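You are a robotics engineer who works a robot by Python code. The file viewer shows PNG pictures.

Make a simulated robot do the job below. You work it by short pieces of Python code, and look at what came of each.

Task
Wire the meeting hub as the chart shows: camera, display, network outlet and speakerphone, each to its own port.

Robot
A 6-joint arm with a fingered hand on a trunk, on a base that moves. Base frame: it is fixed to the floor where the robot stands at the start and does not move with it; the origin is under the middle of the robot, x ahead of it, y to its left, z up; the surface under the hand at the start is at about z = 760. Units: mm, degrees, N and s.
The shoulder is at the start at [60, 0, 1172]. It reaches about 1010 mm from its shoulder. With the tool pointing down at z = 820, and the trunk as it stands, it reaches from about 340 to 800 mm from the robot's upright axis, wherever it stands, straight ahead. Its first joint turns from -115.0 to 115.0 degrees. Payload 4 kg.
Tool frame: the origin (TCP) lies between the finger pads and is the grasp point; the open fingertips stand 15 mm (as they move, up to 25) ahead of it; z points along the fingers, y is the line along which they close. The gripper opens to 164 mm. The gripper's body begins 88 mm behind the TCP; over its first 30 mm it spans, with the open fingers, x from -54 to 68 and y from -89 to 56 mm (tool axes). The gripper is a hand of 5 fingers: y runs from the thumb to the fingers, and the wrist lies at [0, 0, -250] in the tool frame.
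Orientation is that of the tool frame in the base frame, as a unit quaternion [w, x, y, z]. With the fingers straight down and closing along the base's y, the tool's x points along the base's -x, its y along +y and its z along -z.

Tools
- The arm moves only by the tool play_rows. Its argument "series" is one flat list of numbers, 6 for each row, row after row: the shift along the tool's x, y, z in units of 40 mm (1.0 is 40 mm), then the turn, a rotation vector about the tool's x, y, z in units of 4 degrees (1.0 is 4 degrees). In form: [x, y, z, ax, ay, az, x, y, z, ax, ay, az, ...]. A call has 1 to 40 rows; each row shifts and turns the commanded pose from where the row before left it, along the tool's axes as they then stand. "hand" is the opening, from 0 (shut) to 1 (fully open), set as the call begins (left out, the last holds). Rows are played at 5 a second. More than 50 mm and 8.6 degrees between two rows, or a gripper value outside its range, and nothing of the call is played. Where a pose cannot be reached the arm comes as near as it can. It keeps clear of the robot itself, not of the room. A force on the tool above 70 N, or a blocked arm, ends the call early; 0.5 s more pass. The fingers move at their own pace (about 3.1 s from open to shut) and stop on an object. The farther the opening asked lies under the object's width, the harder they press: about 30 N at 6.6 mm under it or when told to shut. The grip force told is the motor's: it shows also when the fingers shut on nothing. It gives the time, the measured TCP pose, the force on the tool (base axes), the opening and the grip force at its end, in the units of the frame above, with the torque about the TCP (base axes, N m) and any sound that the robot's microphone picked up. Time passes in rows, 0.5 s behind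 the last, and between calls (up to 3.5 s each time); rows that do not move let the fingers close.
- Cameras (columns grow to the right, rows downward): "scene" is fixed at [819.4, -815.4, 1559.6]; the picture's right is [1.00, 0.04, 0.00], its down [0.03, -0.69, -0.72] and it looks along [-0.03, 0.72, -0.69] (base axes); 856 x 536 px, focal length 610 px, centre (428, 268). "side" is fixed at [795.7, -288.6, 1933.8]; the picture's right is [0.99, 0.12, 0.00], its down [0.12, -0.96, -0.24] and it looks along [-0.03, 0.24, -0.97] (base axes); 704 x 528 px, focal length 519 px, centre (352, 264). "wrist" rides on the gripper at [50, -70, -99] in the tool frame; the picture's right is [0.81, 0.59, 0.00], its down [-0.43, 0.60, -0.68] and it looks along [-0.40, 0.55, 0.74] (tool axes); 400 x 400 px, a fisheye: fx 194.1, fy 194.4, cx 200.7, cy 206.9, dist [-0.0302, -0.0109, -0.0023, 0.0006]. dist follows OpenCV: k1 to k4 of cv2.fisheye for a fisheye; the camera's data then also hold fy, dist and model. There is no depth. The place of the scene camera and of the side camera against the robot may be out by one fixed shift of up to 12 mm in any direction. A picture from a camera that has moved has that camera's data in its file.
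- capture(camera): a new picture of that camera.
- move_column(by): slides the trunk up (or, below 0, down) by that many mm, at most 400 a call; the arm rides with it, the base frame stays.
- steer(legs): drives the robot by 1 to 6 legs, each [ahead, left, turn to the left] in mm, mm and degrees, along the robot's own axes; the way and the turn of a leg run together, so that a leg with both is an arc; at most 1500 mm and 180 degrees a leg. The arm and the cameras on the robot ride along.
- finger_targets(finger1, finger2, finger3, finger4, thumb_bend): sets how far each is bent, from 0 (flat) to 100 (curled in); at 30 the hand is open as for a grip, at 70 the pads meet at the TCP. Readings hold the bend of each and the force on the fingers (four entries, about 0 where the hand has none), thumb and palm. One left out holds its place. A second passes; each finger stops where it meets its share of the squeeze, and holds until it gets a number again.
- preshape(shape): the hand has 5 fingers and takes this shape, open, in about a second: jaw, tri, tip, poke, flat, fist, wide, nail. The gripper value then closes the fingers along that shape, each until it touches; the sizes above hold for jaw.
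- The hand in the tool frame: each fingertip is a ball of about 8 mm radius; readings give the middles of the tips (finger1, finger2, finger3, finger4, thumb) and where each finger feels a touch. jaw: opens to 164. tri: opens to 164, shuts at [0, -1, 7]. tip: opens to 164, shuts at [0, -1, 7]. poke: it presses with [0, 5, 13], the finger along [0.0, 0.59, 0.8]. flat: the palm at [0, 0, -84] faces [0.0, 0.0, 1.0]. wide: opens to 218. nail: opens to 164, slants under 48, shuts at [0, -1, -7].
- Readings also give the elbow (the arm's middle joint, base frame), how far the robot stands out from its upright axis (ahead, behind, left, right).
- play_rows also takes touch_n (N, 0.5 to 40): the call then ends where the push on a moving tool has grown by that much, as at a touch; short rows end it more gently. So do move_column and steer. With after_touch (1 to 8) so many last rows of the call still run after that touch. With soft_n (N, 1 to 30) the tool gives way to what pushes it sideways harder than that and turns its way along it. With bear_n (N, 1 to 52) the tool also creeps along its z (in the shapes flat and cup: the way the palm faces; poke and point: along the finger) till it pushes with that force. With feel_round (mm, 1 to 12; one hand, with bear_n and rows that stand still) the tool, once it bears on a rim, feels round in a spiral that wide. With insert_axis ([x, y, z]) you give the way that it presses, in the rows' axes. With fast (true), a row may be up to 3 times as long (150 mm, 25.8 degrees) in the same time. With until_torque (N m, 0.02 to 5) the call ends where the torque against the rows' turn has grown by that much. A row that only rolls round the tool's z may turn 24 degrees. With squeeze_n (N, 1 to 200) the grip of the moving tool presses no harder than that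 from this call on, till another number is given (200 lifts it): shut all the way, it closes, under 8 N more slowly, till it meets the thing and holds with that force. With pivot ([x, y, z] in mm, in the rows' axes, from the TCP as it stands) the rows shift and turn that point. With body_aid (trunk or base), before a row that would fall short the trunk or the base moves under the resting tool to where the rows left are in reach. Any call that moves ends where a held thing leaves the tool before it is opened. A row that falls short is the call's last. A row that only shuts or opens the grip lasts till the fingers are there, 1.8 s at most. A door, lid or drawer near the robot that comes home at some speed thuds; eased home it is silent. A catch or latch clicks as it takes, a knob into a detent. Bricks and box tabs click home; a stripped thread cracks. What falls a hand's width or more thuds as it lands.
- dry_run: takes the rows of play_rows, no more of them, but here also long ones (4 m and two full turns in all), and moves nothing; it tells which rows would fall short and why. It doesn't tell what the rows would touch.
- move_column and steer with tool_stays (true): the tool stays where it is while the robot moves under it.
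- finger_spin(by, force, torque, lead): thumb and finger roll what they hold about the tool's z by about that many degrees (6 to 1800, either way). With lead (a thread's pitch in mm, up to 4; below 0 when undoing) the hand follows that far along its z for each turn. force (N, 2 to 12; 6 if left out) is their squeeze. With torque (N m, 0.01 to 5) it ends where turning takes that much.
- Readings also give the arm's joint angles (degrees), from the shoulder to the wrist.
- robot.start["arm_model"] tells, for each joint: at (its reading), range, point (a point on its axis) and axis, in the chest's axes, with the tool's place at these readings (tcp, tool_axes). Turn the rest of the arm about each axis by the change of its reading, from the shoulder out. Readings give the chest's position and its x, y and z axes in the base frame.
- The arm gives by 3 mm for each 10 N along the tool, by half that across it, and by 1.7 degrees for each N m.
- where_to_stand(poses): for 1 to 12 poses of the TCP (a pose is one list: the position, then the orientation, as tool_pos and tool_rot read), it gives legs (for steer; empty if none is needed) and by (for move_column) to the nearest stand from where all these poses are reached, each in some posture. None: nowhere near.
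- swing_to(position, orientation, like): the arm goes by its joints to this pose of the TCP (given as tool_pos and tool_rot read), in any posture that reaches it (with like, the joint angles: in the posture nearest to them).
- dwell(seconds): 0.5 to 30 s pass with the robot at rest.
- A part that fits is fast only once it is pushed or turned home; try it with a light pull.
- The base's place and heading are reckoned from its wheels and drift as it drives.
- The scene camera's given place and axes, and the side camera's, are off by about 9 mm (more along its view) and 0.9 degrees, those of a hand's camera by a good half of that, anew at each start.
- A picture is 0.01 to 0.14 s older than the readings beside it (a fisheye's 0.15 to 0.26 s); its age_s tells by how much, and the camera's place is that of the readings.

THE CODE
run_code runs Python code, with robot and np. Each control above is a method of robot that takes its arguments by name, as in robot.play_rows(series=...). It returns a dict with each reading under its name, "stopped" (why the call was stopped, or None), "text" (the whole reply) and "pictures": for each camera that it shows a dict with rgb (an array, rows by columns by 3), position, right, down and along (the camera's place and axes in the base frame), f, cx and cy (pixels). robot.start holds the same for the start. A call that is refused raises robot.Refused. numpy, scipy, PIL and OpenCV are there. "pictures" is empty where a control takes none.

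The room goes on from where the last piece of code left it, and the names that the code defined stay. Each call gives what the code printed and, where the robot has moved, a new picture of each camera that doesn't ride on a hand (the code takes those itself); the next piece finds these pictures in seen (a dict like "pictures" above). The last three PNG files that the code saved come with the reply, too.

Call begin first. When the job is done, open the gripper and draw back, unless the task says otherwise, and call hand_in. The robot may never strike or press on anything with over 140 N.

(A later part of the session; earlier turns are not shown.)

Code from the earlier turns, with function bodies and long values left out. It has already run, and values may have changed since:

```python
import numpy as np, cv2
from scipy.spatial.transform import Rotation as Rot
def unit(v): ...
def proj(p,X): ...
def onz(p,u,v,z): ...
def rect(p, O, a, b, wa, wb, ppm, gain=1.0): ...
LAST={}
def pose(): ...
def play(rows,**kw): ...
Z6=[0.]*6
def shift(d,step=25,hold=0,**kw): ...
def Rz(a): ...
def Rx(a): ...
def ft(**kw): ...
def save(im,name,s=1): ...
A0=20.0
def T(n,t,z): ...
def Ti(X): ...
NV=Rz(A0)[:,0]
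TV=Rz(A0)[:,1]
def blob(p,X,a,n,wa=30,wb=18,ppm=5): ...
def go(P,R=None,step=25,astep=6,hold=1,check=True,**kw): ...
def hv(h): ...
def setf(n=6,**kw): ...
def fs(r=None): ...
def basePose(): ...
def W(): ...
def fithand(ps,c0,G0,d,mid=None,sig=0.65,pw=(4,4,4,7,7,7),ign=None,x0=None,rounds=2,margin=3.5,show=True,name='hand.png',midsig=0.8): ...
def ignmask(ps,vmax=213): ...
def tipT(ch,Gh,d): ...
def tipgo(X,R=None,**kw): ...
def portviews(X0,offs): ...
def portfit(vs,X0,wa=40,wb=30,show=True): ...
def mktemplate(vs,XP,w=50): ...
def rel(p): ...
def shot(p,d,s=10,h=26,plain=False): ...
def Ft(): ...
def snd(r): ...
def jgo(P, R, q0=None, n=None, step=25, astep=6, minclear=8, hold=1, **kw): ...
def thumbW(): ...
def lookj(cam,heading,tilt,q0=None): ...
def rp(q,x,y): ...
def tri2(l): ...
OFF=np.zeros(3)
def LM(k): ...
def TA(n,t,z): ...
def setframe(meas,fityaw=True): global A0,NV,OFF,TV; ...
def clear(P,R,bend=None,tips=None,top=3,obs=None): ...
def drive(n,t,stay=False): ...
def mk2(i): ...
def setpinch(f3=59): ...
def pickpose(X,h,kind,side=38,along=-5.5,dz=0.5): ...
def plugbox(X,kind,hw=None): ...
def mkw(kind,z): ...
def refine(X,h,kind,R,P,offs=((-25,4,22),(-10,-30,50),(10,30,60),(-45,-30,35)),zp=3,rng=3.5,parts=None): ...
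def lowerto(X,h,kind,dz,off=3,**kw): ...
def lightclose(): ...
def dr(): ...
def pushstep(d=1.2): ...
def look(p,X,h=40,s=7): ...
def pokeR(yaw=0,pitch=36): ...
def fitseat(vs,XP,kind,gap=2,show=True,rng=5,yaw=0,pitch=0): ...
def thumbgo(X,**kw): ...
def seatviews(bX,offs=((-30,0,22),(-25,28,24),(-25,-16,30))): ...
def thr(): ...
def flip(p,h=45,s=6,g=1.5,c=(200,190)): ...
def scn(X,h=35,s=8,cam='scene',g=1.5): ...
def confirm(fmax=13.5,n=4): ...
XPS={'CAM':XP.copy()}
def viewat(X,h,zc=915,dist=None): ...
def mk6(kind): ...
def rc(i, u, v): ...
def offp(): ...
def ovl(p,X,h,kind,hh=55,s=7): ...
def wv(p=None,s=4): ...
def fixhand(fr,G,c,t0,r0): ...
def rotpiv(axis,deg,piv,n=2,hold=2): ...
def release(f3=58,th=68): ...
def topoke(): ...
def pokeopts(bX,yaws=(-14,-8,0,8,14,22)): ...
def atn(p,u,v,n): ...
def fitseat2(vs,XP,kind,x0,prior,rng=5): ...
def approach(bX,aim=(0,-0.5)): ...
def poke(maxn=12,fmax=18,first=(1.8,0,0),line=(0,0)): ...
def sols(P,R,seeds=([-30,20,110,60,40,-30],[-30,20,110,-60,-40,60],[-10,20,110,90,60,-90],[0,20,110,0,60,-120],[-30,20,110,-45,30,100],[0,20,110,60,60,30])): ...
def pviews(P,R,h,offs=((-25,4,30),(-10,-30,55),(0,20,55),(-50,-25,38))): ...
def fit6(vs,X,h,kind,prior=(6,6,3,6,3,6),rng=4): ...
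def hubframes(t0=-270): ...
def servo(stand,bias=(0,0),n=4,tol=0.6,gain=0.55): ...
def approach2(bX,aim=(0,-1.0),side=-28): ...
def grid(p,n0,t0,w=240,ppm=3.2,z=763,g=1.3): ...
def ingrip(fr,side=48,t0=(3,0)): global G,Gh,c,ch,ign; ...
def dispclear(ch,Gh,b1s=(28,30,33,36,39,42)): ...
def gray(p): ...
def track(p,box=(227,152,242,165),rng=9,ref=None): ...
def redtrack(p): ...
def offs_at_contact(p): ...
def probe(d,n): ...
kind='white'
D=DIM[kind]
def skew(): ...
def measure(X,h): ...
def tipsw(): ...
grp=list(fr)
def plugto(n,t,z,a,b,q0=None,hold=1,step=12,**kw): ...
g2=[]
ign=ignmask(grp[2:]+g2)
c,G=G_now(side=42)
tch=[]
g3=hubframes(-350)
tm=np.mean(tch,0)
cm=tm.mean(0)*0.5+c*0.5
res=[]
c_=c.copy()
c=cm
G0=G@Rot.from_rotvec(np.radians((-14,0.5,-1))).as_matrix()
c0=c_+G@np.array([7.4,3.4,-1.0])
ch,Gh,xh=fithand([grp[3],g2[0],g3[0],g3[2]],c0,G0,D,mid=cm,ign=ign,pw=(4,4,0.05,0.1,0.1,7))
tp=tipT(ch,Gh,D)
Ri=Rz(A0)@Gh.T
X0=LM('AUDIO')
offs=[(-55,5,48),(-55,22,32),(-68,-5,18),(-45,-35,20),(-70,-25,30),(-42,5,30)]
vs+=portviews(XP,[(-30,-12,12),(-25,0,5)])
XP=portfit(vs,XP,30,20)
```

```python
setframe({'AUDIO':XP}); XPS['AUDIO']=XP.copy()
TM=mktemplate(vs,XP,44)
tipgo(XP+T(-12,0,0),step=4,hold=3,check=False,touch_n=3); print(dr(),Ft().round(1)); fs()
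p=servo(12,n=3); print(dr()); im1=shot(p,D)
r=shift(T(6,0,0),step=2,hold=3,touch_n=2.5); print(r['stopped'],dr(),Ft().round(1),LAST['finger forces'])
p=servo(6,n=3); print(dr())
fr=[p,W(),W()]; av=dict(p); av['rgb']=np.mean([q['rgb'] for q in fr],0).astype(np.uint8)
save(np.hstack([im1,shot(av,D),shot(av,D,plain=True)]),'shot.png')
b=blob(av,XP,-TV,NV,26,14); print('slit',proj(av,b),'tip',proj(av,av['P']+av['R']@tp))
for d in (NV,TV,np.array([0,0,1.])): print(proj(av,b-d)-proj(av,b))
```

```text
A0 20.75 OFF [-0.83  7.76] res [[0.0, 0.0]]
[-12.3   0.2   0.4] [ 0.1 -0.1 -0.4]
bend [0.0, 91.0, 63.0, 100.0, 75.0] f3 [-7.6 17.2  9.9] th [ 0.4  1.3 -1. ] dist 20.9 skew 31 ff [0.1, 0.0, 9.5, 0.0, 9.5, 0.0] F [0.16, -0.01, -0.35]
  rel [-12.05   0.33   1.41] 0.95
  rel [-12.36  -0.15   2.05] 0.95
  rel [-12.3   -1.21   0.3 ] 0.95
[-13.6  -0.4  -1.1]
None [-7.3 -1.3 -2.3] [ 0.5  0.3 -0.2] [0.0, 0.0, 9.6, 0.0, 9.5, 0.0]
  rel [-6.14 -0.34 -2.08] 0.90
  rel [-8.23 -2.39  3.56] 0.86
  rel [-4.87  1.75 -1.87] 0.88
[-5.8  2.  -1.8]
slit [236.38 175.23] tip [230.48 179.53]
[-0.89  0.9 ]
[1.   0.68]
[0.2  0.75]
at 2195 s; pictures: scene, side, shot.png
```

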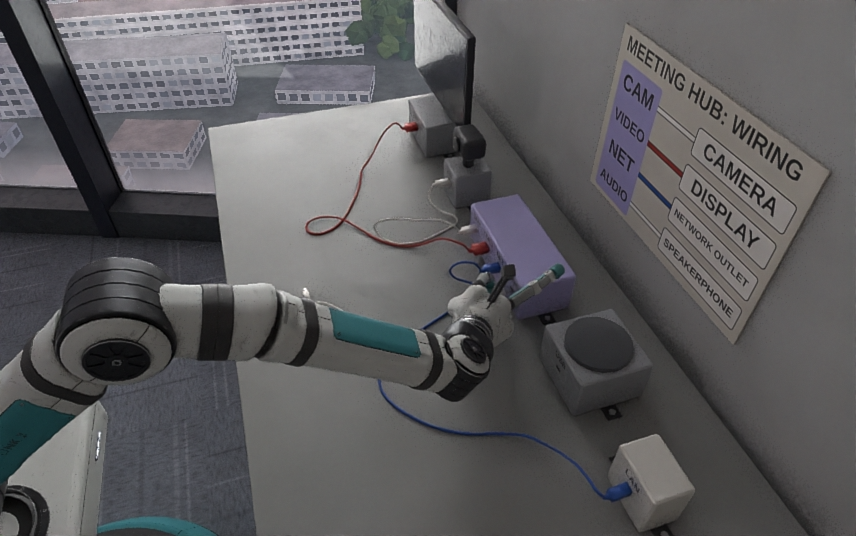

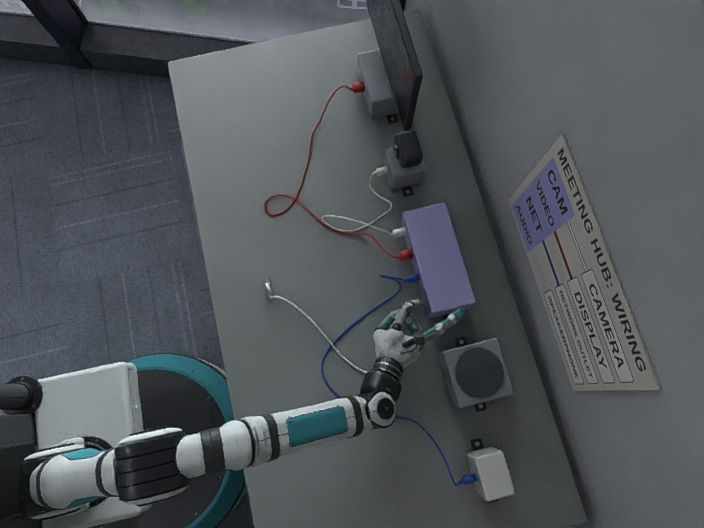

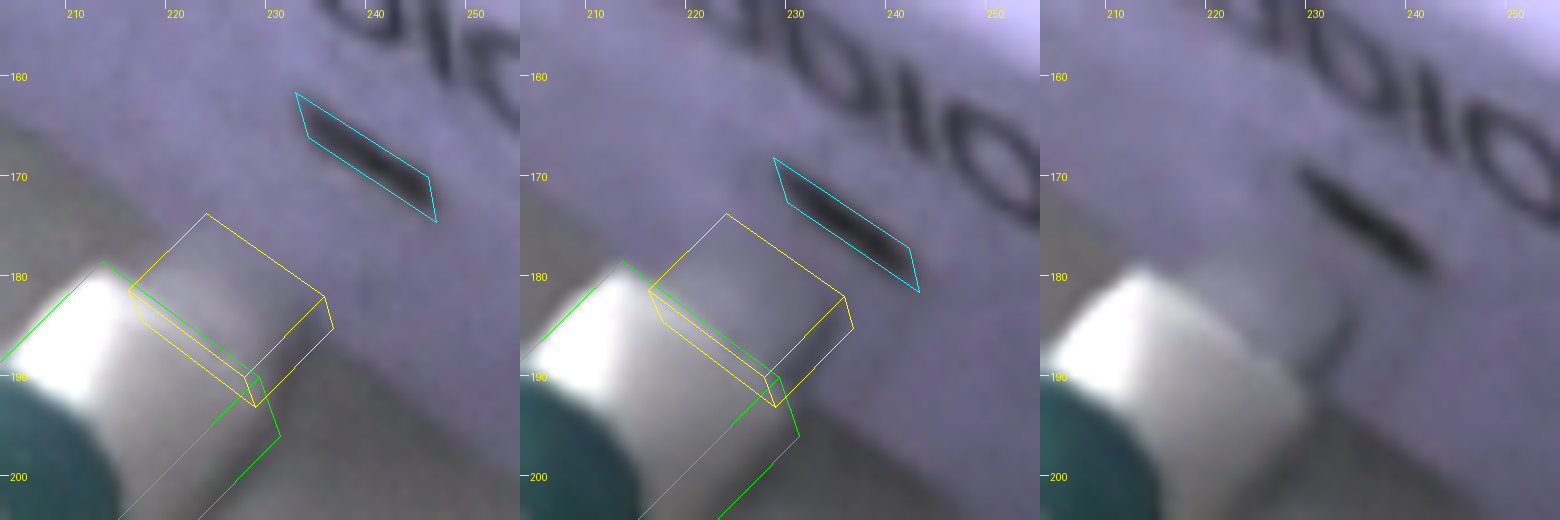

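```python
REF=gray(av); AV=av
slit0=proj(av,b); tip0=proj(av,av['P']+av['R']@tp); JJ=np.array([[1.0,.2],[.68,.75]]); JN=np.array([-0.89,0.9])
BOX=(238,156,258,174); PB=(206,176,222,194)
def offs_at_contact(p):
    d,s=track(p,BOX,rng=13); e,s2=track(p,PB,rng=4)
    slit=slit0+d*1.0+np.array([-0.3,0.3]); tip=tip0+e
    return np.linalg.solve(JJ,tip-slit).round(2),d,s,e,s2
r=shift(T(0,-0.9,0),step=.9,hold=2); print(offs_at_contact(W()))
r=shift(T(12,0,0),step=.5,touch_n=1.8,hold=3); p=W(); print(r['stopped'],dr(),Ft().round(1),offs_at_contact(p))
ims=[shot(p,D,plain=True)]
r,p,F=pushstep(0.8); print(offs_at_contact(p)); ims.append(shot(p,D,plain=True))
save(np.hstack(ims),'shot.png')
```

```text
(array([-4.45, 11.7 ]), array([-3.38, -1.62]), 0.98, array([0.12, 0.12]), 1.0)
stopped in row 11: the force on the tool changed by as much as was asked; the commanded pose now lies on the row's line, as far along as the tool got [-0.3  1.7 -2.1] [ 0.3 -0.6 -1.1] (array([ 0.82, -0.24]), array([-6.38,  3.88]), 0.94, array([0.  , 0.25]), 0.99)
[-0.1  1.5 -2.3] [-1.7  0.6  0. ] [0.0, 0.1, 9.4, 0.0, 9.8, 0.0] [-7.6 17.2  9.9] [ 0.4  1.3 -1. ] []
(array([ 1.23, -0.45]), array([-6.75,  3.75]), 0.94, array([0.  , 0.25]), 0.99)
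at 2200 s; pictures: scene, side, shot.png
```

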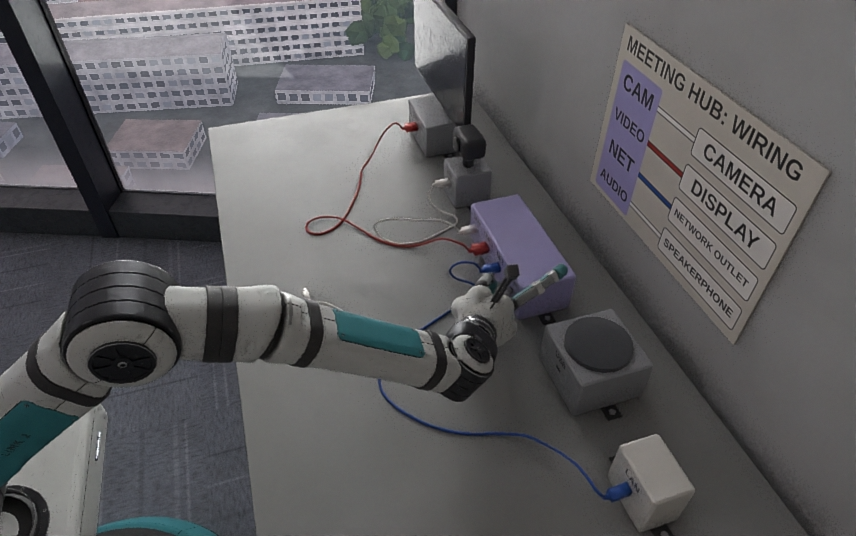

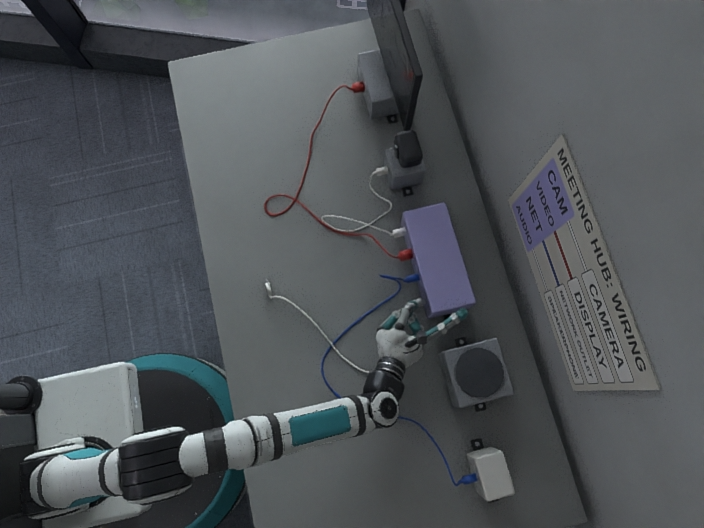

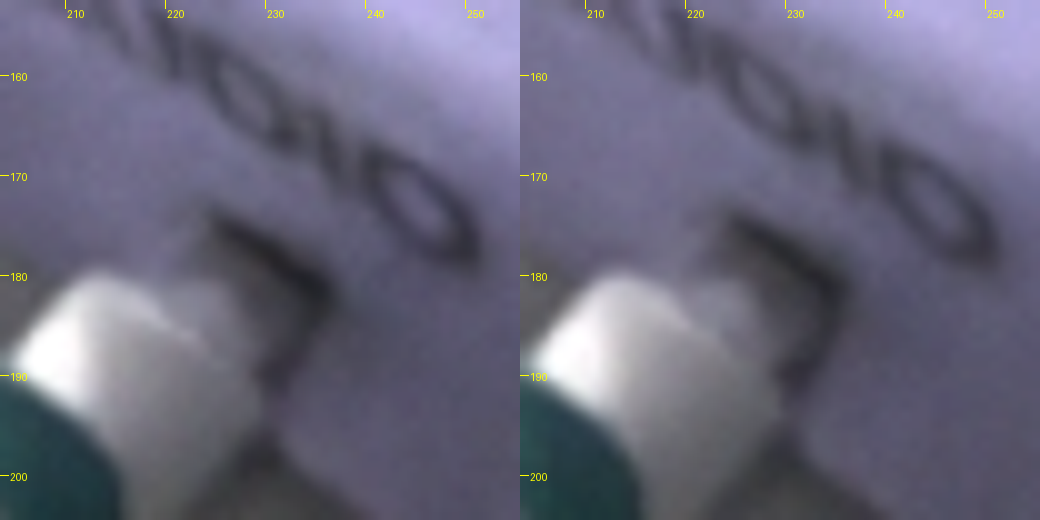

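```python
ims=[]
r=shift(T(0.8,0.6,0.2),step=.6,hold=3); p=W(); print(dr(),Ft().round(1),offs_at_contact(p)); ims.append(shot(p,D,plain=True,s=6))
for i in range(4):
    r,p,F=pushstep(0.9); print('    ',offs_at_contact(p)); ims.append(shot(p,D,plain=True,s=6))
    if snd(r) or F[0]<-5: break
save(np.hstack(ims),'shot.png')
```

```text
[-1.3  1.  -2.8] [-3.8 -0.3  0.4] (array([ 0.93, -0.18]), array([-5.75,  4.5 ]), 0.94, array([0.75, 1.  ]), 0.98)
[-1.3  1.  -2.8] [-4.  -0.6 -0. ] [0.0, 0.0, 9.7, 0.0, 10.3, 0.0] [-7.6 17.2  9.9] [ 0.1  2.  -0.9] []
     (array([ 0.66, -0.1 ]), array([-5.62,  4.62]), 0.95, array([0.62, 1.  ]), 0.97)
[ 0.7  0.9 -4.4] [-5.6 -1.   0.1] [0.0, 0.0, 9.6, 0.0, 10.4, 0.0] [-7.6 17.2  9.9] [ 0.1  2.  -0.9] []
     (array([ 1.58, -0.93]), array([-6.75,  4.75]), 0.93, array([0.25, 1.12]), 0.98)
at 2203 s; pictures: scene, side, shot.png
```

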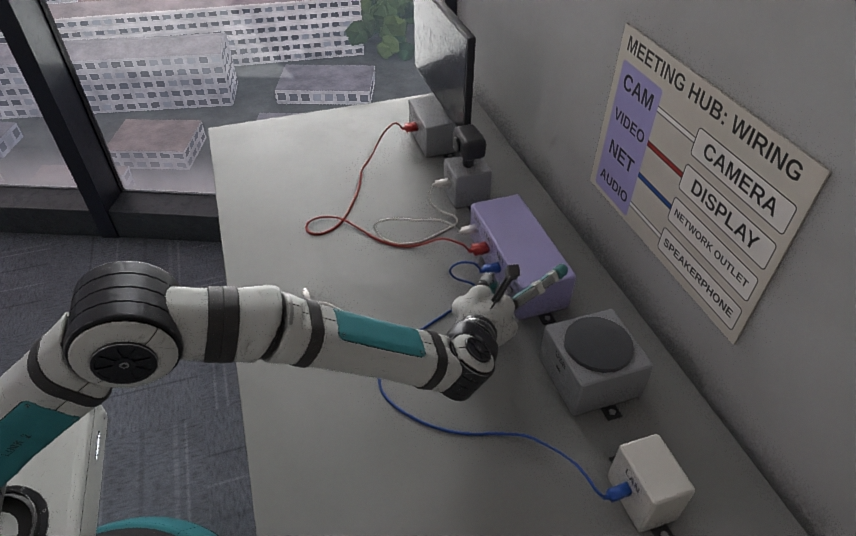

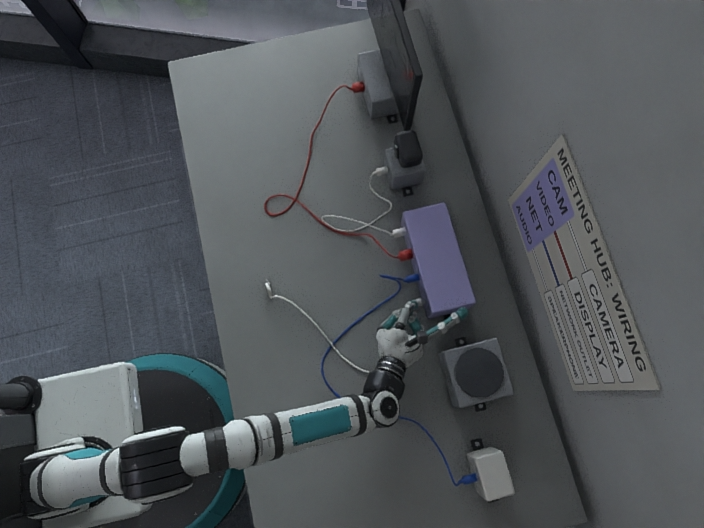

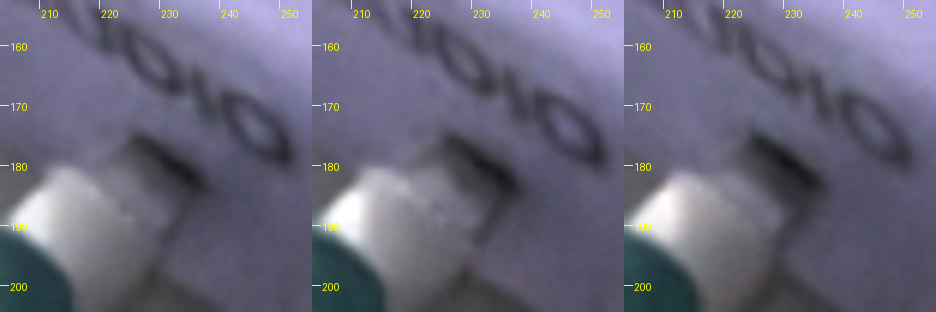

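```python
r=shift(T(-1.2,0,0),step=.6,hold=3); p=W(); print(dr(),Ft().round(1),offs_at_contact(p)[0])
ims=[]
def probe(d,n,f0=3.0):
    for i in range(n):
        F=Ft(); dn=np.clip((f0+F[0])*0.3,-1,0.9)
        r=shift(T(dn,*d),step=.7,hold=3); p=W(); o=offs_at_contact(p); print(d,dr(),Ft().round(1),'off',o[0],o[1],o[3],snd(r)); ims.append(shot(p,D,plain=True,s=6))
        if np.abs(Ft()[1:]).max()>2.2: break
probe((0,0.8),4)
save(np.hstack(ims),'shot.png')
```

```text
[ 0.5  1.2 -4. ] [-3.6 -0.9  0.2] [ 1.13 -1.19]
(0, 0.8) [ 0.9  0.4 -2.7] [-2.6 -0.1 -0.2] off [ 2.48 -2.91] [-7.   5.5] [0.5 1. ] []
(0, 0.8) [ 0.4  2.  -1.2] [-3.3 -0.8 -0.6] off [ 2.26 -3.72] [-6.75  6.75] [0.38 1.5 ] []
(0, 0.8) [-0.   0.8 -0.3] [-2.5 -0.6 -0.1] off [ 3.77 -6.25] [-7.12  7.88] [1.   1.75] []
(0, 0.8) [0.1 0.7 1.3] [-2.6 -0.1 -0.2] off [ 4.06 -8.35] [-7.    9.25] [1.   1.75] []
at 2209 s; pictures: scene, side, shot.png
```

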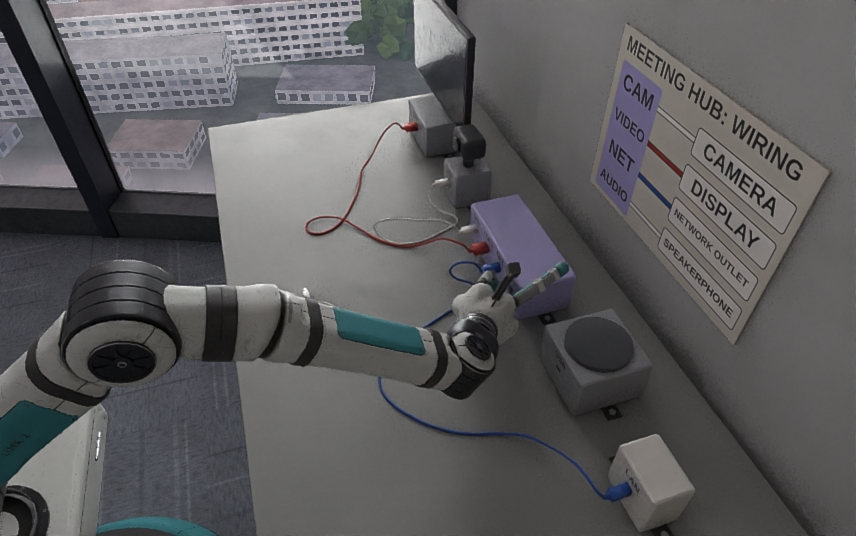

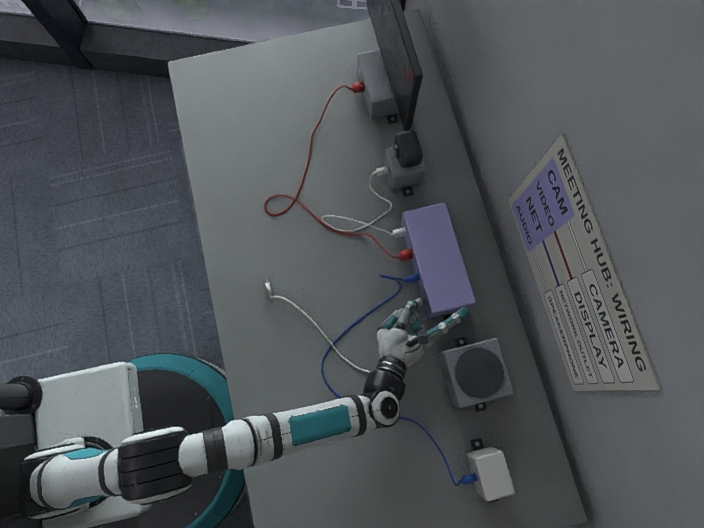

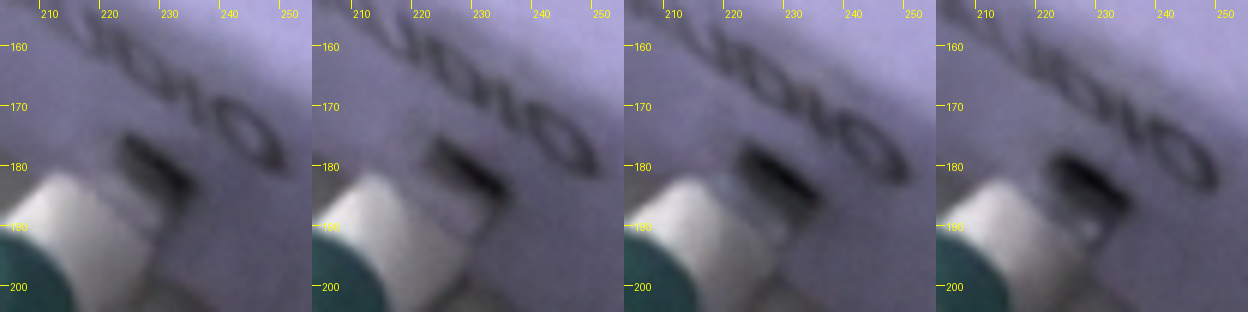

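```python
ims=[]
for i in range(6):
    r,p,F=pushstep(1.0); o=offs_at_contact(p); print('    ',o); ims.append(shot(p,D,plain=True,s=6))
    if snd(r) or F[0]<-8.5 or o[3][1]>3.5: break
save(np.hstack(ims),'shot.png')
```

```text
[0.6 0.6 1.3] [-4.5 -0.4  0.4] [0.0, 0.0, 9.7, 0.0, 9.9, 0.1] [-10.2  15.9  10.2] [ 0.1  2.  -0.9] []
     (array([ 4.42, -9.51]), array([-7.5 ,  9.75]), 0.9, array([0.62, 1.62]), 0.87)
[1.5 0.4 3.3] [-5.2 -0.9  0.5] [0.0, 0.0, 9.6, 0.0, 9.9, 0.1] [-11.4  16.6  10.3] [ 0.1  2.  -0.9] []
     (array([  6.04, -11.98]), array([-8.25, 10.75]), 0.9, array([1.  , 1.88]), 0.78)
[ 2.2 -0.1  2.4] [-5.5 -1.   0.5] [0.0, 0.1, 9.7, 0.0, 10.0, 0.0] [-11.4  15.3  11.5] [ 0.1  2.  -0.9] []
     (array([  6.17, -13.26]), array([-8.88, 11.75]), 0.9, array([0.25, 2.  ]), 0.73)
[ 3.5 -0.   1.7] [-3.5 -0.1  0.7] [0.0, 0.0, 9.7, 0.0, 9.4, 0.0] [-12.8  15.8  12.6] [ 0.3  2.6 -1.9] []
     (array([  6.77, -13.14]), array([-10.62,  11.12]), 0.9, array([-0.88,  1.88]), 0.77)
[ 3.5 -0.3  3.8] [-5.3 -0.8  1. ] [0.0, 0.0, 9.8, 0.0, 10.1, 0.0] [-13.   14.6  11.8] [ 0.3  2.6 -1.9] []
     (array([  7.59, -14.71]), array([-11.38,  12.  ]), 0.86, array([-1.12,  2.12]), 0.69)
[ 5.5 -0.8  1.7] [-5.  -1.1  1. ] [0.0, 0.1, 9.8, 0.1, 10.4, 0.0] [-15.7  14.   12.5] [-0.4  3.9 -2.9] []
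     (array([  6.59, -13.47]), array([-13.,  13.]), 0.79, array([-3.5 ,  3.38]), 0.48)
at 2215 s; pictures: scene, side, shot.png
```

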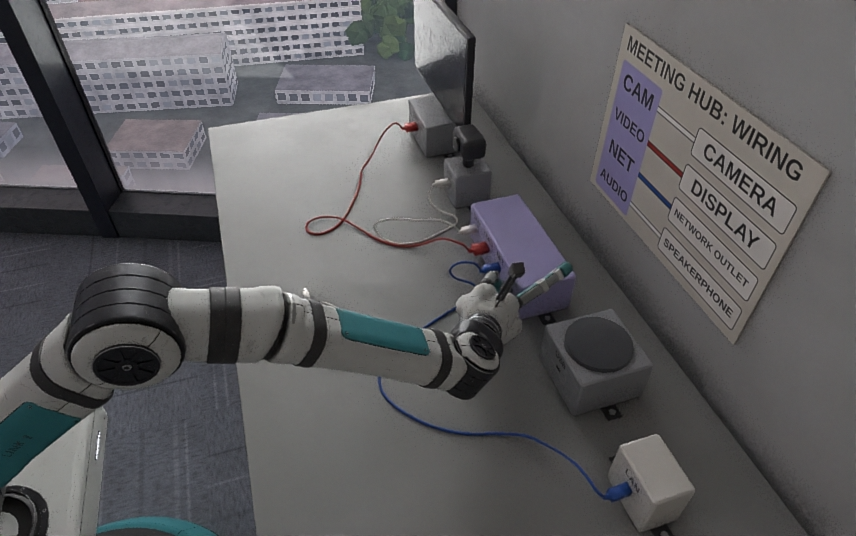

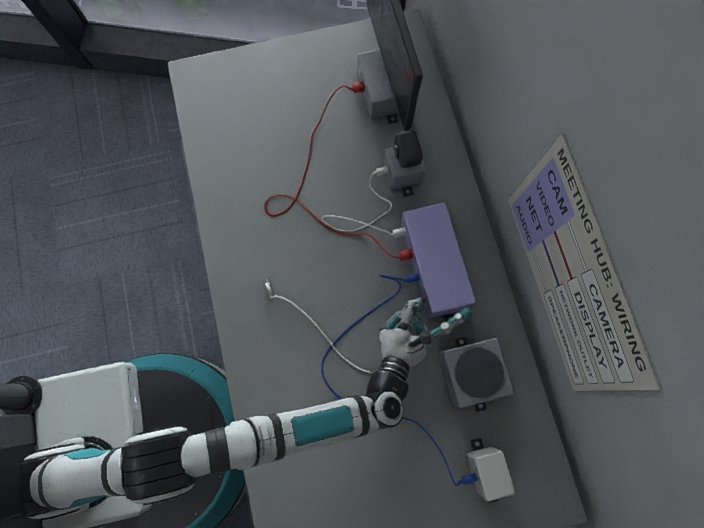

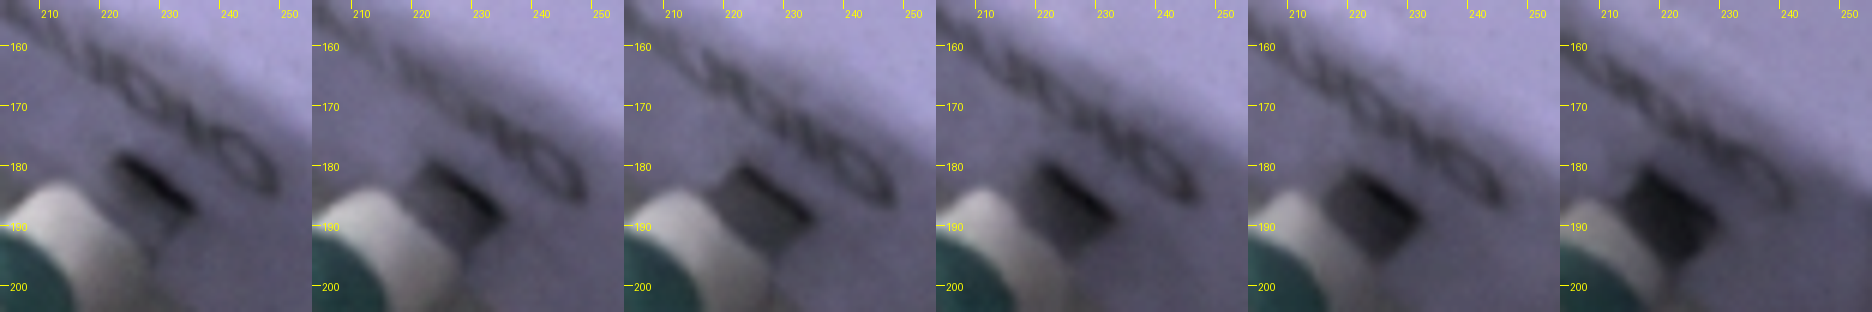

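```python
ims=[]
for i in range(3):
    r=shift(T(-2.5,0,-0.5),step=.8,hold=2); print(dr(),Ft().round(1)); fs(); ims.append(wv())
r=shift(T(-10,0,0),step=2,hold=4); print(dr(),Ft().round(1)); fs(); print(LAST.get('touch')); ims.append(wv())
save(np.hstack(ims),'w.png'); p=W(); save(np.hstack([shot(p,D),shot(p,D,plain=True)]),'shot.png')
```

```text
[ 6.2  0.1 -0.3] [-0.5 -0.1 -0.4]
bend [0.0, 91.0, 62.0, 100.0, 76.0] f3 [-15.7  14.   12.5] th [-0.4  3.9 -2.9] dist 23.9 skew 40 ff [0.1, 0.0, 8.4, 0.0, 8.3, 0.1] F [-0.42, -0.22, -0.42]
[ 1.4 -0.7  1.1] [-0.5 -0.4 -0.4]
bend [0.0, 91.0, 63.0, 100.0, 77.0] f3 [-14.1  12.4  11.2] th [-0.4  4.9 -4.3] dist 22.0 skew 45 ff [0.0, 0.1, 7.9, 0.0, 7.6, 0.0] F [-0.35, -0.52, -0.41]
[ 0.2  0.4 -1.2] [-0.1 -0.1  0.6]
bend [0.0, 91.0, 63.0, 100.0, 77.0] f3 [-14.1  12.4  11.2] th [-0.4  4.9 -4.3] dist 22.0 skew 45 ff [0.0, 0.1, 7.9, 0.0, 7.5, 0.1] F [-0.08, -0.13, 0.59]
[-10.6   0.7   1.3] [ 0.2 -0.2 -0.3]
bend [0.0, 91.0, 63.0, 100.0, 77.0] f3 [-14.1  12.4  11.2] th [-0.4  4.9 -4.3] dist 22.0 skew 45 ff [0.0, 0.0, 7.7, 0.1, 7.5, 0.0] F [0.28, -0.1, -0.29]
[None, None, [-10.9, 11.1, 8.2], None, [-3.8, 8.3, 3.9]]
at 2222 s; pictures: scene, side, w.png, shot.png
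```

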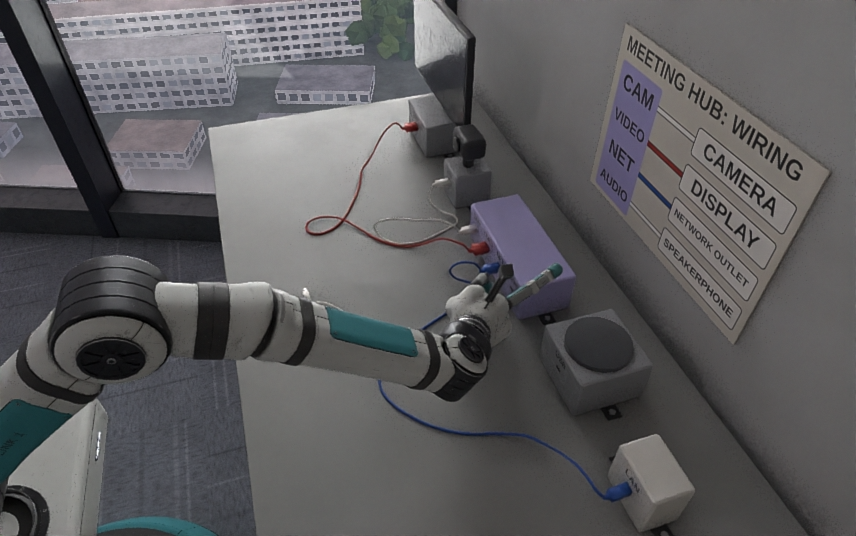

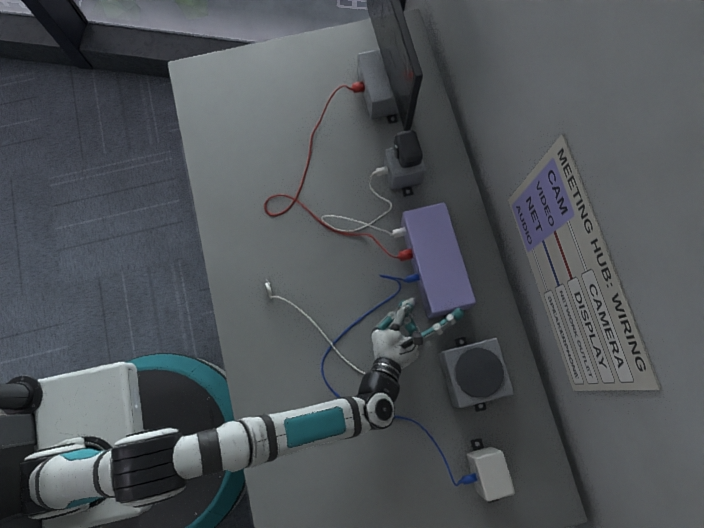

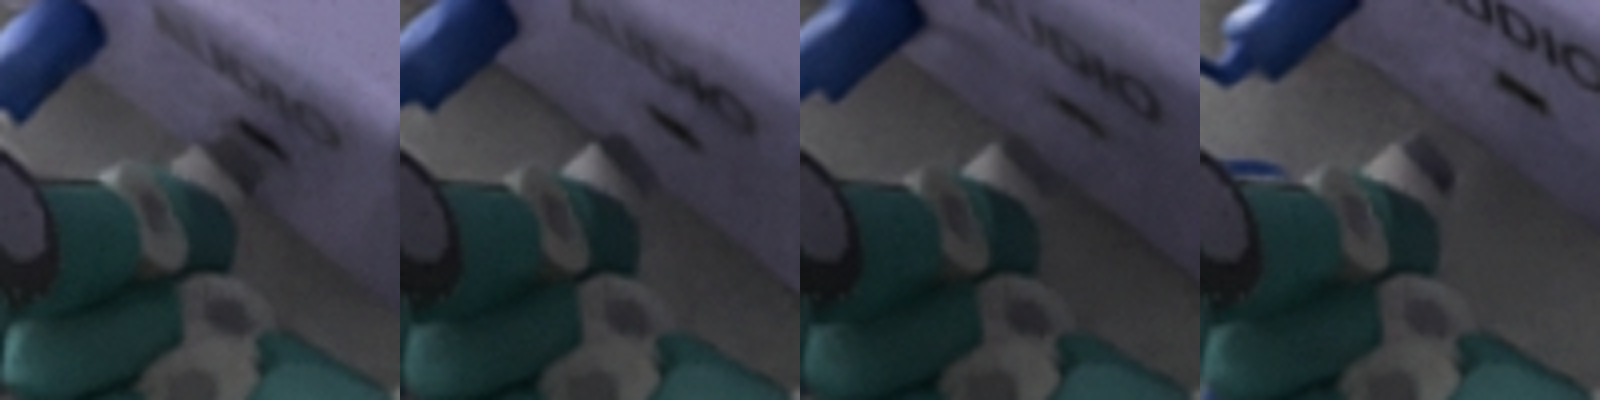

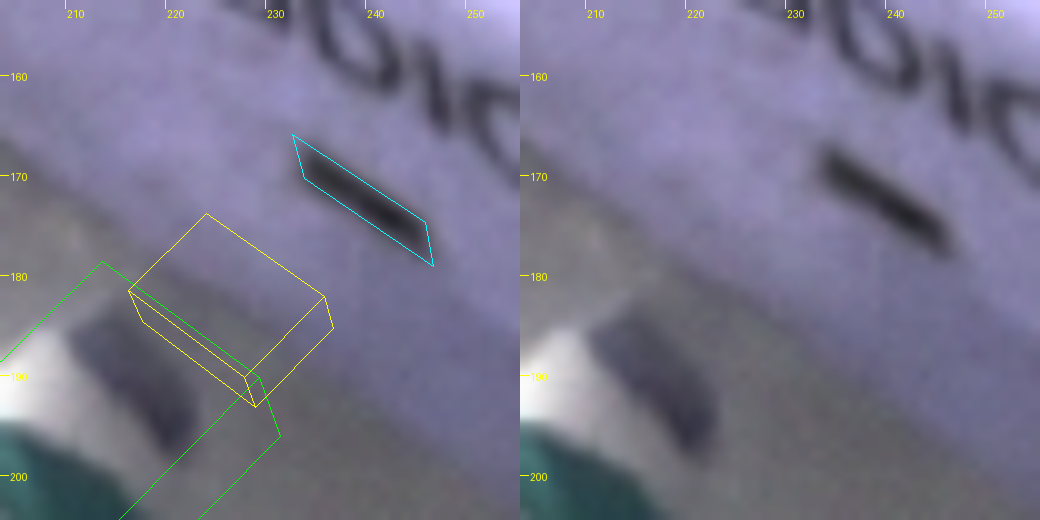

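```python
r=shift(T(-45,-15,35),step=6,hold=2); fs()
tch=[]
for i in range(5):
    play([Z6]); tch.append([LAST['touch'][2],LAST['touch'][4]])
tm=np.mean(tch,0); ax=unit(tm[1]-tm[0]); print(tm,ax,Gh.T@ax)
rv=np.cross(Gh[:,2],ax); rv=rv/np.linalg.norm(rv)*np.arccos(Gh[:,2]@ax); Gn=Rot.from_rotvec(rv).as_matrix()@Gh
cn=tm.mean(0)+Gn[:,0]*6.5
P,R=pose(); go(P+T(-15,-30,10),R,step=6,hold=4); fr=[W(),W()]; ign=ignmask(fr)
ch2,Gh2,xh=fithand(fr,cn,Gn,D,mid=tm.mean(0),ign=ign,pw=(3,3,1,4,4,8)); print(np.degrees(Rot.from_matrix(Gh.T@Gh2).as_rotvec()),[ (Gh2.T@(tm[i]-ch2)).round(1) for i in (0,1)])
for hh in (40,60,80):
  for rr in (-90,-75):
    Ru=Rz(hh)@Rx(rr)@Gh2.T; Pp=TA(725,-500,769)-Ru@ch2; print(hh,rr,clear(Pp,Ru,top=3),sols(Pp,Ru))
```

```text
bend [0.0, 91.0, 63.0, 100.0, 77.0] f3 [-14.1  12.4  11.2] th [-0.4  4.9 -4.3] dist 22.0 skew 45 ff [0.0, 0.2, 7.9, 0.0, 7.5, 0.0] F [0.15, 0.06, 0.11]
[[-11.06  11.16   8.02]
 [ -3.86   7.82   3.86]] [ 0.8  -0.37 -0.46] [ 0.4  -0.57  0.72]
x [-2.54  1.25 -0.24 29.95  3.39 12.58] sd [0.54 0.19 0.65 1.15 1.17 0.91] cost 146.6 787
[68.24 24.79  6.55] [array([-4.1, -2.4, -3.5]), array([-4.1,  2.1,  4.3])]
40 -90 [('table', 'cam', -99.3), ('table', 'f1tip', -67.5), ('table', 'f1mid', -60.4)] [([-20.0, 38.0, 120.0, 36.0, -69.0, -24.0], 12), ([-20.0, 38.0, 120.0, -144.0, 69.0, 156.0], 12)]
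40 -75 [('table', 'cam', -70.3), ('table', 'f5prox', -47.0), ('table', 'f5mid', -47.0)] [([-19.0, 32.0, 121.0, 37.0, -57.0, -15.0], 24), ([-19.0, 32.0, 121.0, -143.0, 57.0, 165.0], 7)]
60 -90 [('table', 'cam', -99.3), ('table', 'f1tip', -67.5), ('table', 'f1mid', -60.4)] [([-8.0, 36.0, 125.0, 2.0, -68.0, -12.0], 13), ([-8.0, 36.0, 125.0, -178.0, 68.0, 168.0], -14)]
60 -75 [('table', 'cam', -70.3), ('table', 'f5prox', -47.0), ('table', 'f5mid', -47.0)] [([-8.0, 30.0, 126.0, -1.0, -55.0, 2.0], 21), ([-8.0, 30.0, 126.0, 179.0, 55.0, -178.0], -15)]
80 -90 [('table', 'cam', -99.3), ('table', 'f1tip', -67.5), ('table', 'f1mid', -60.4)] [([4.0, 37.0, 121.0, 147.0, 69.0, -180.0], -8), ([4.0, 37.0, 121.0, -33.0, -69.0, 0.0], 12)]
80 -75 [('table', 'cam', -70.3), ('table', 'f5prox', -47.0), ('table', 'f5mid', -47.0)] [([4.0, 32.0, 121.0, 141.0, 57.0, -162.0], 10), ([4.0, 32.0, 121.0, -39.0, -57.0, 18.0], 24)]
at 2228 s; pictures: scene, side, hand.png
```

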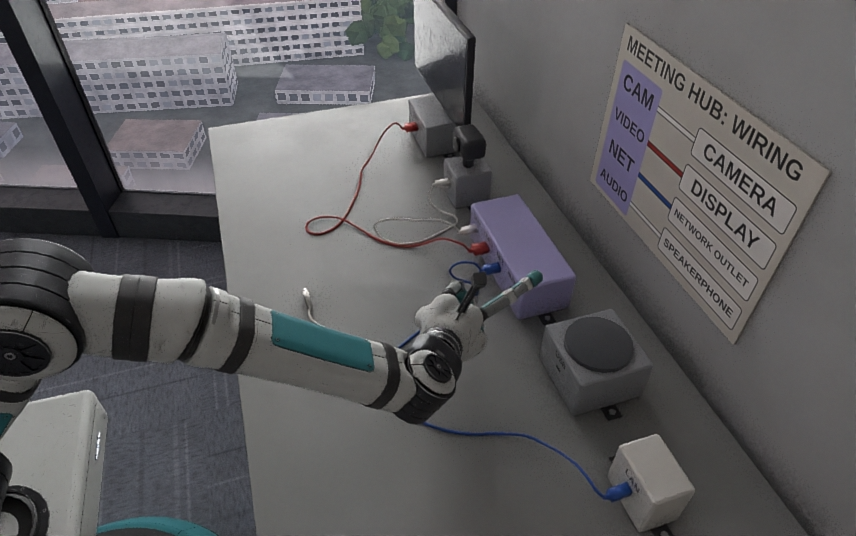

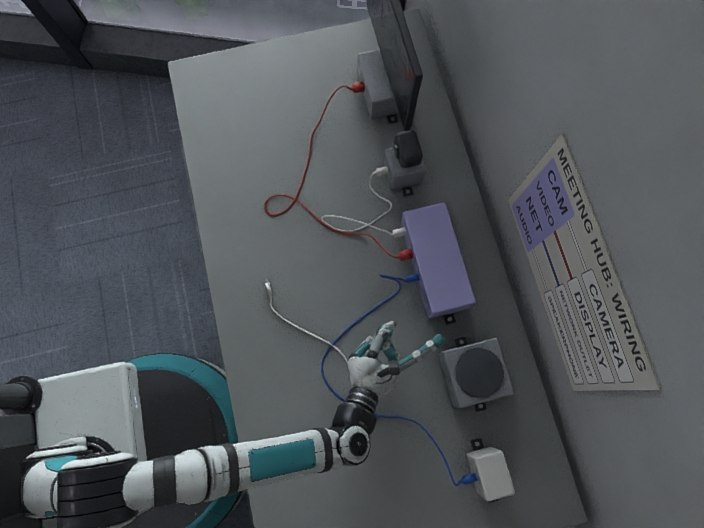

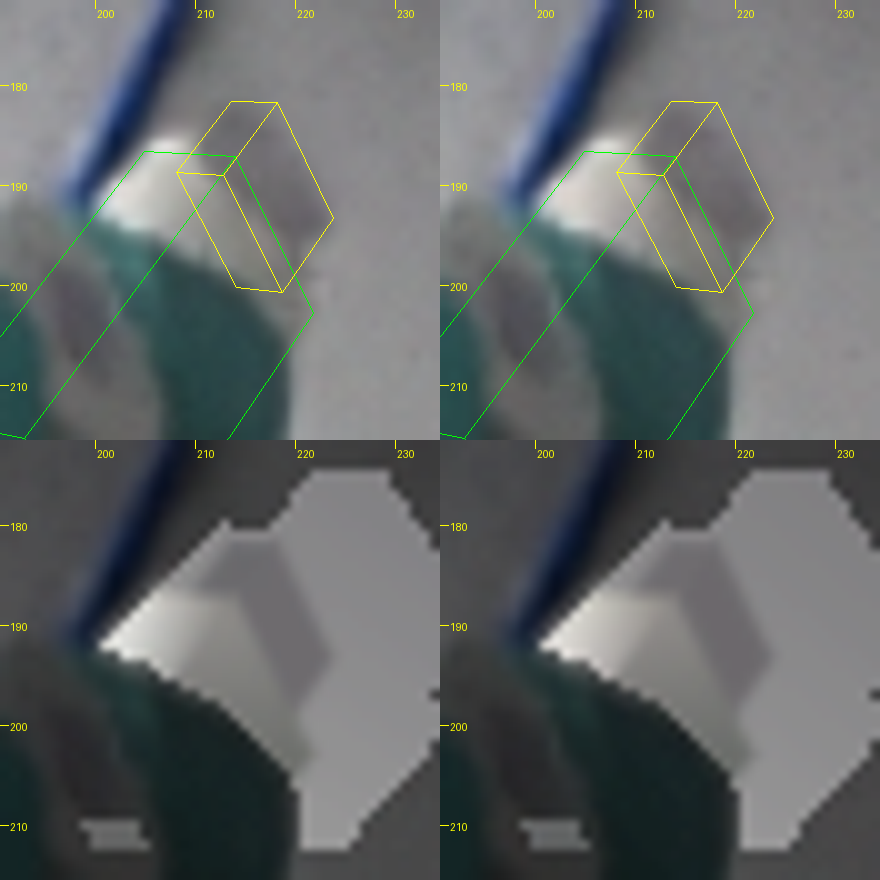

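```python
cpin=tm.mean(0)
_,Rp=pickpose(TA(720,-510,769),90,kind,side=42); Pp=TA(720,-510,769)-Rp@cpin
print(clear(Pp+[0,0,3],Rp,top=4),sols(Pp,Rp),sols(Pp+[0,0,70],Rp)); print((Rp@Gn).round(2))
_,Rp=pickpose(TA(720,-510,769),78,kind,side=42); Pp=TA(720,-510,769)-Rp@cpin
print(clear(Pp+[0,0,3],Rp,top=4),sols(Pp,Rp),sols(Pp+[0,0,70],Rp)); print((Rp@Gn).round(2))
for hh in (30,45,60):
    print(hh,sols(*pickpose(TA(720,-510,769),hh,kind,side=42)))
```

```text
[('table', 'f3tip', -2.3), ('table', 'f5mid', 6.6), ('table', 'f5tip', 6.6), ('table', 'f5prox', 9.2)] [([6.0, 27.0, 102.0, 61.0, 40.0, -59.0], 41), ([6.0, 27.0, 102.0, -119.0, -40.0, 121.0], 41)] [([6.0, 21.0, 99.0, 53.0, 45.0, -48.0], 36), ([6.0, 21.0, 99.0, -127.0, -45.0, 132.0], 36)]
[[ 0.17 -0.51 -0.85]
 [ 0.98  0.02  0.18]
 [-0.08 -0.86  0.5 ]]
[('table', 'f3tip', -2.3), ('table', 'f5mid', 6.6), ('table', 'f5tip', 6.6), ('table', 'f5prox', 9.2)] [([3.0, 23.0, 107.0, 66.0, 29.0, -53.0], 40), ([3.0, 23.0, 107.0, -114.0, -29.0, 127.0], 40)] [([3.0, 18.0, 104.0, 53.0, 34.0, -38.0], 36), ([3.0, 18.0, 104.0, -127.0, -34.0, 142.0], 30)]
[[ 0.37 -0.49 -0.79]
 [ 0.93  0.12  0.35]
 [-0.08 -0.86  0.5 ]]
30 [([-14.0, 21.0, 110.0, 112.0, -19.0, -54.0], 37), ([-14.0, 21.0, 110.0, -67.0, 19.0, 125.0], 37)]
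45 [([-8.0, 19.0, 113.0, -40.0, 5.0, 84.0], 34), ([-8.0, 19.0, 113.0, 140.0, -5.0, -96.0], 24)]
60 [([-3.0, 20.0, 112.0, 66.0, 12.0, -37.0], 35), ([-3.0, 20.0, 112.0, -114.0, -12.0, 143.0], 29)]
at 2228 s; pictures: none, as the robot has not moved
```

```python
hh=92; _,Rp=pickpose(TA(720,-510,769),hh,kind,side=42); Rp=Rz(hh)@Rx(-5)@Rz(-hh)@Rp; Pp=TA(720,-510,769)-Rp@cpin; print(clear(Pp+[0,0,3],Rp,top=4))
jgo(Pp+[0,0,85],Rp,q0=np.array([6,21,99,53,45,-48.]),step=12,astep=4); fs(); assert LAST['finger forces'][2]>4
go(Pp+[0,0,16],Rp,step=8,hold=2,touch_n=2.5); fs()
r=shift(np.array([0,0,-17.]),step=1.0,touch_n=1.5,hold=2); P,R=pose(); print(r['stopped'],P+R@cpin); fs(); X=P+R@cpin+hv(hh-10)*6; X[2]=769
ims=[wv()]
play([Z6],squeeze_n=6); r=ft(finger3=57,thumb_bend=71); fs(); play([Z6]*3); fs(); ims.append(wv())
r=shift(np.array([0,0,35.]),step=3,hold=3); fs(); ims.append(wv())
save(np.hstack(ims),'w.png')
```

```text
[('table', 'f3tip', -1.6), ('table', 'f5mid', 3.6), ('table', 'f5tip', 3.6), ('table', 'f5prox', 3.9)]
bend [0.0, 91.0, 63.0, 100.0, 77.0] f3 [-13.3  11.1  11.2] th [-0.4  4.9 -4.3] dist 21.1 skew 47 ff [0.0, 0.0, 7.8, 0.0, 7.5, 0.0] F [0.5, -1.1, 0.4]
bend [0.0, 91.0, 63.0, 100.0, 77.0] f3 [-13.3  11.1  11.2] th [-0.4  4.9 -4.3] dist 21.1 skew 47 ff [0.1, 0.0, 7.8, 0.0, 7.5, 0.0] F [-0.16, 0.17, 0.3]
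stopped in row 12: the force on the tool changed by as much as was asked; the commanded pose now lies on the row's line, as far along as the tool got [ 851.09 -216.19  775.4 ]
bend [0.0, 91.0, 63.0, 100.0, 77.0] f3 [-13.3  11.1  11.2] th [-0.4  4.9 -4.3] dist 21.1 skew 47 ff [0.1, 0.0, 9.3, 0.0, 8.1, 0.1] F [0.6, -1.0, 0.2]
bend [0.0, 90.0, 61.0, 100.0, 71.0] f3 [-15.2  16.6   9.3] th [ 0.  -3.9  3.1] dist 26.3 skew 14 ff [0.0, 0.1, 0.1, 0.1, 0.1, 0.0] F [-0.03, 0.02, 0.41]
bend [0.0, 90.0, 57.0, 100.0, 71.0] f3 [-21.   24.9  11.2] th [ 0.  -3.9  3.1] dist 36.6 skew 13 ff [0.1, 0.0, 0.0, 0.2, 0.1, 0.0] F [-0.1, -0.05, -0.17]
bend [0.0, 90.0, 56.0, 100.0, 71.0] f3 [-20.8  30.    6.8] th [ 0.1 -1.2  1.9] dist 37.9 skew 7 ff [0.1, 0.0, 0.0, 0.1, 0.1, 0.0] F [-0.21, 0.26, 0.07]
at 2250 s; pictures: scene, side, w.png
```

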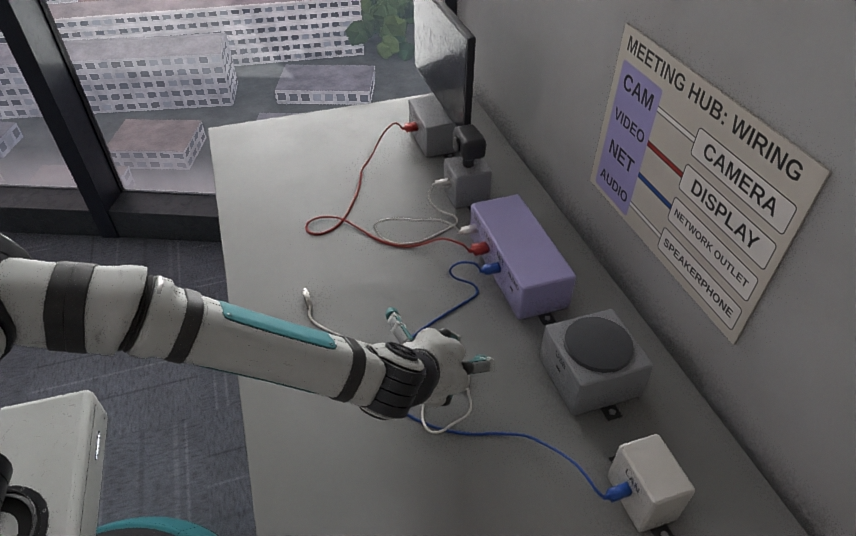

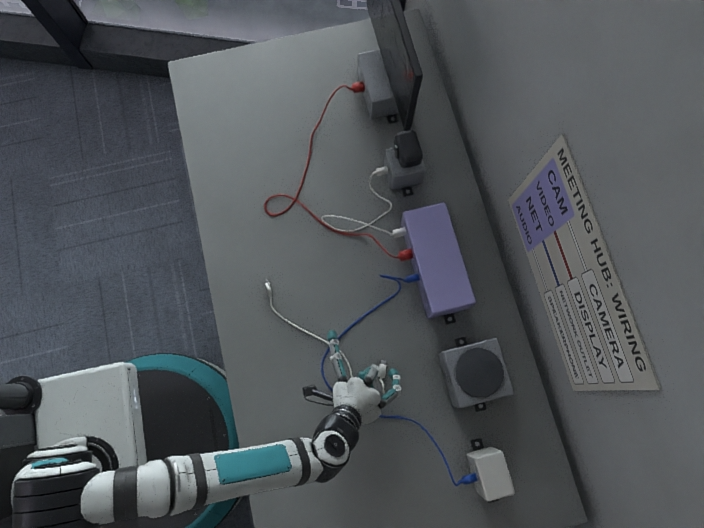

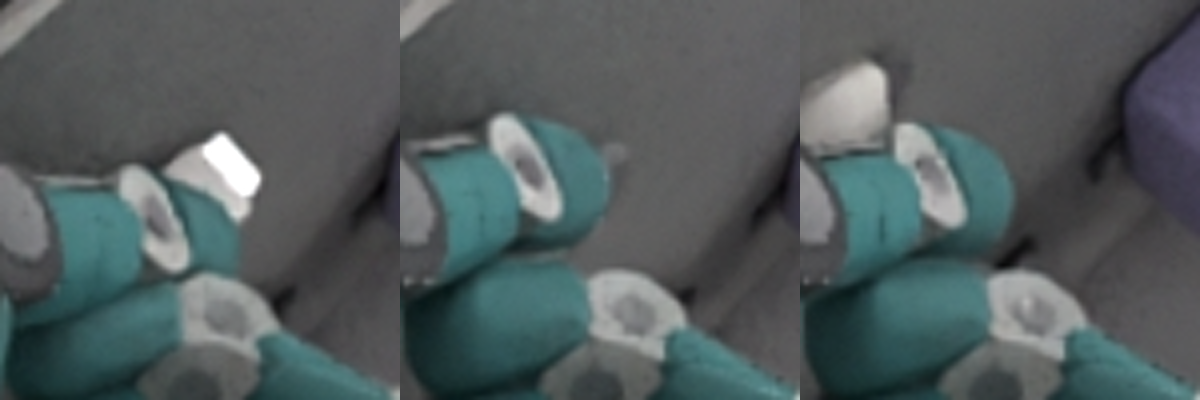

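```python
p=W(); Xs=onz(p,172,175,770); print(Ti(Xs)-OFF,Ti(X)-OFF)
play([Z6],squeeze_n=200); setf(thumb_bend=72,finger3=59); fs()
h=80; X=Xs.copy(); X[2]=769
vb=measure(X,h)
```

```text
[ 716.  -504.3  770. ] [ 722.97 -506.27  769.  ]
bend [0.0, 91.0, 59.0, 100.0, 74.0] f3 [-17.8  25.8   6.9] th [-0.8 -2.3  4.5] dist 32.9 skew 4 ff [0.1, 0.1, 0.0, 0.1, 0.0, 0.0] F [0.18, -0.21, 0.19]
at 2265 s; pictures: scene, side, raw.png
```

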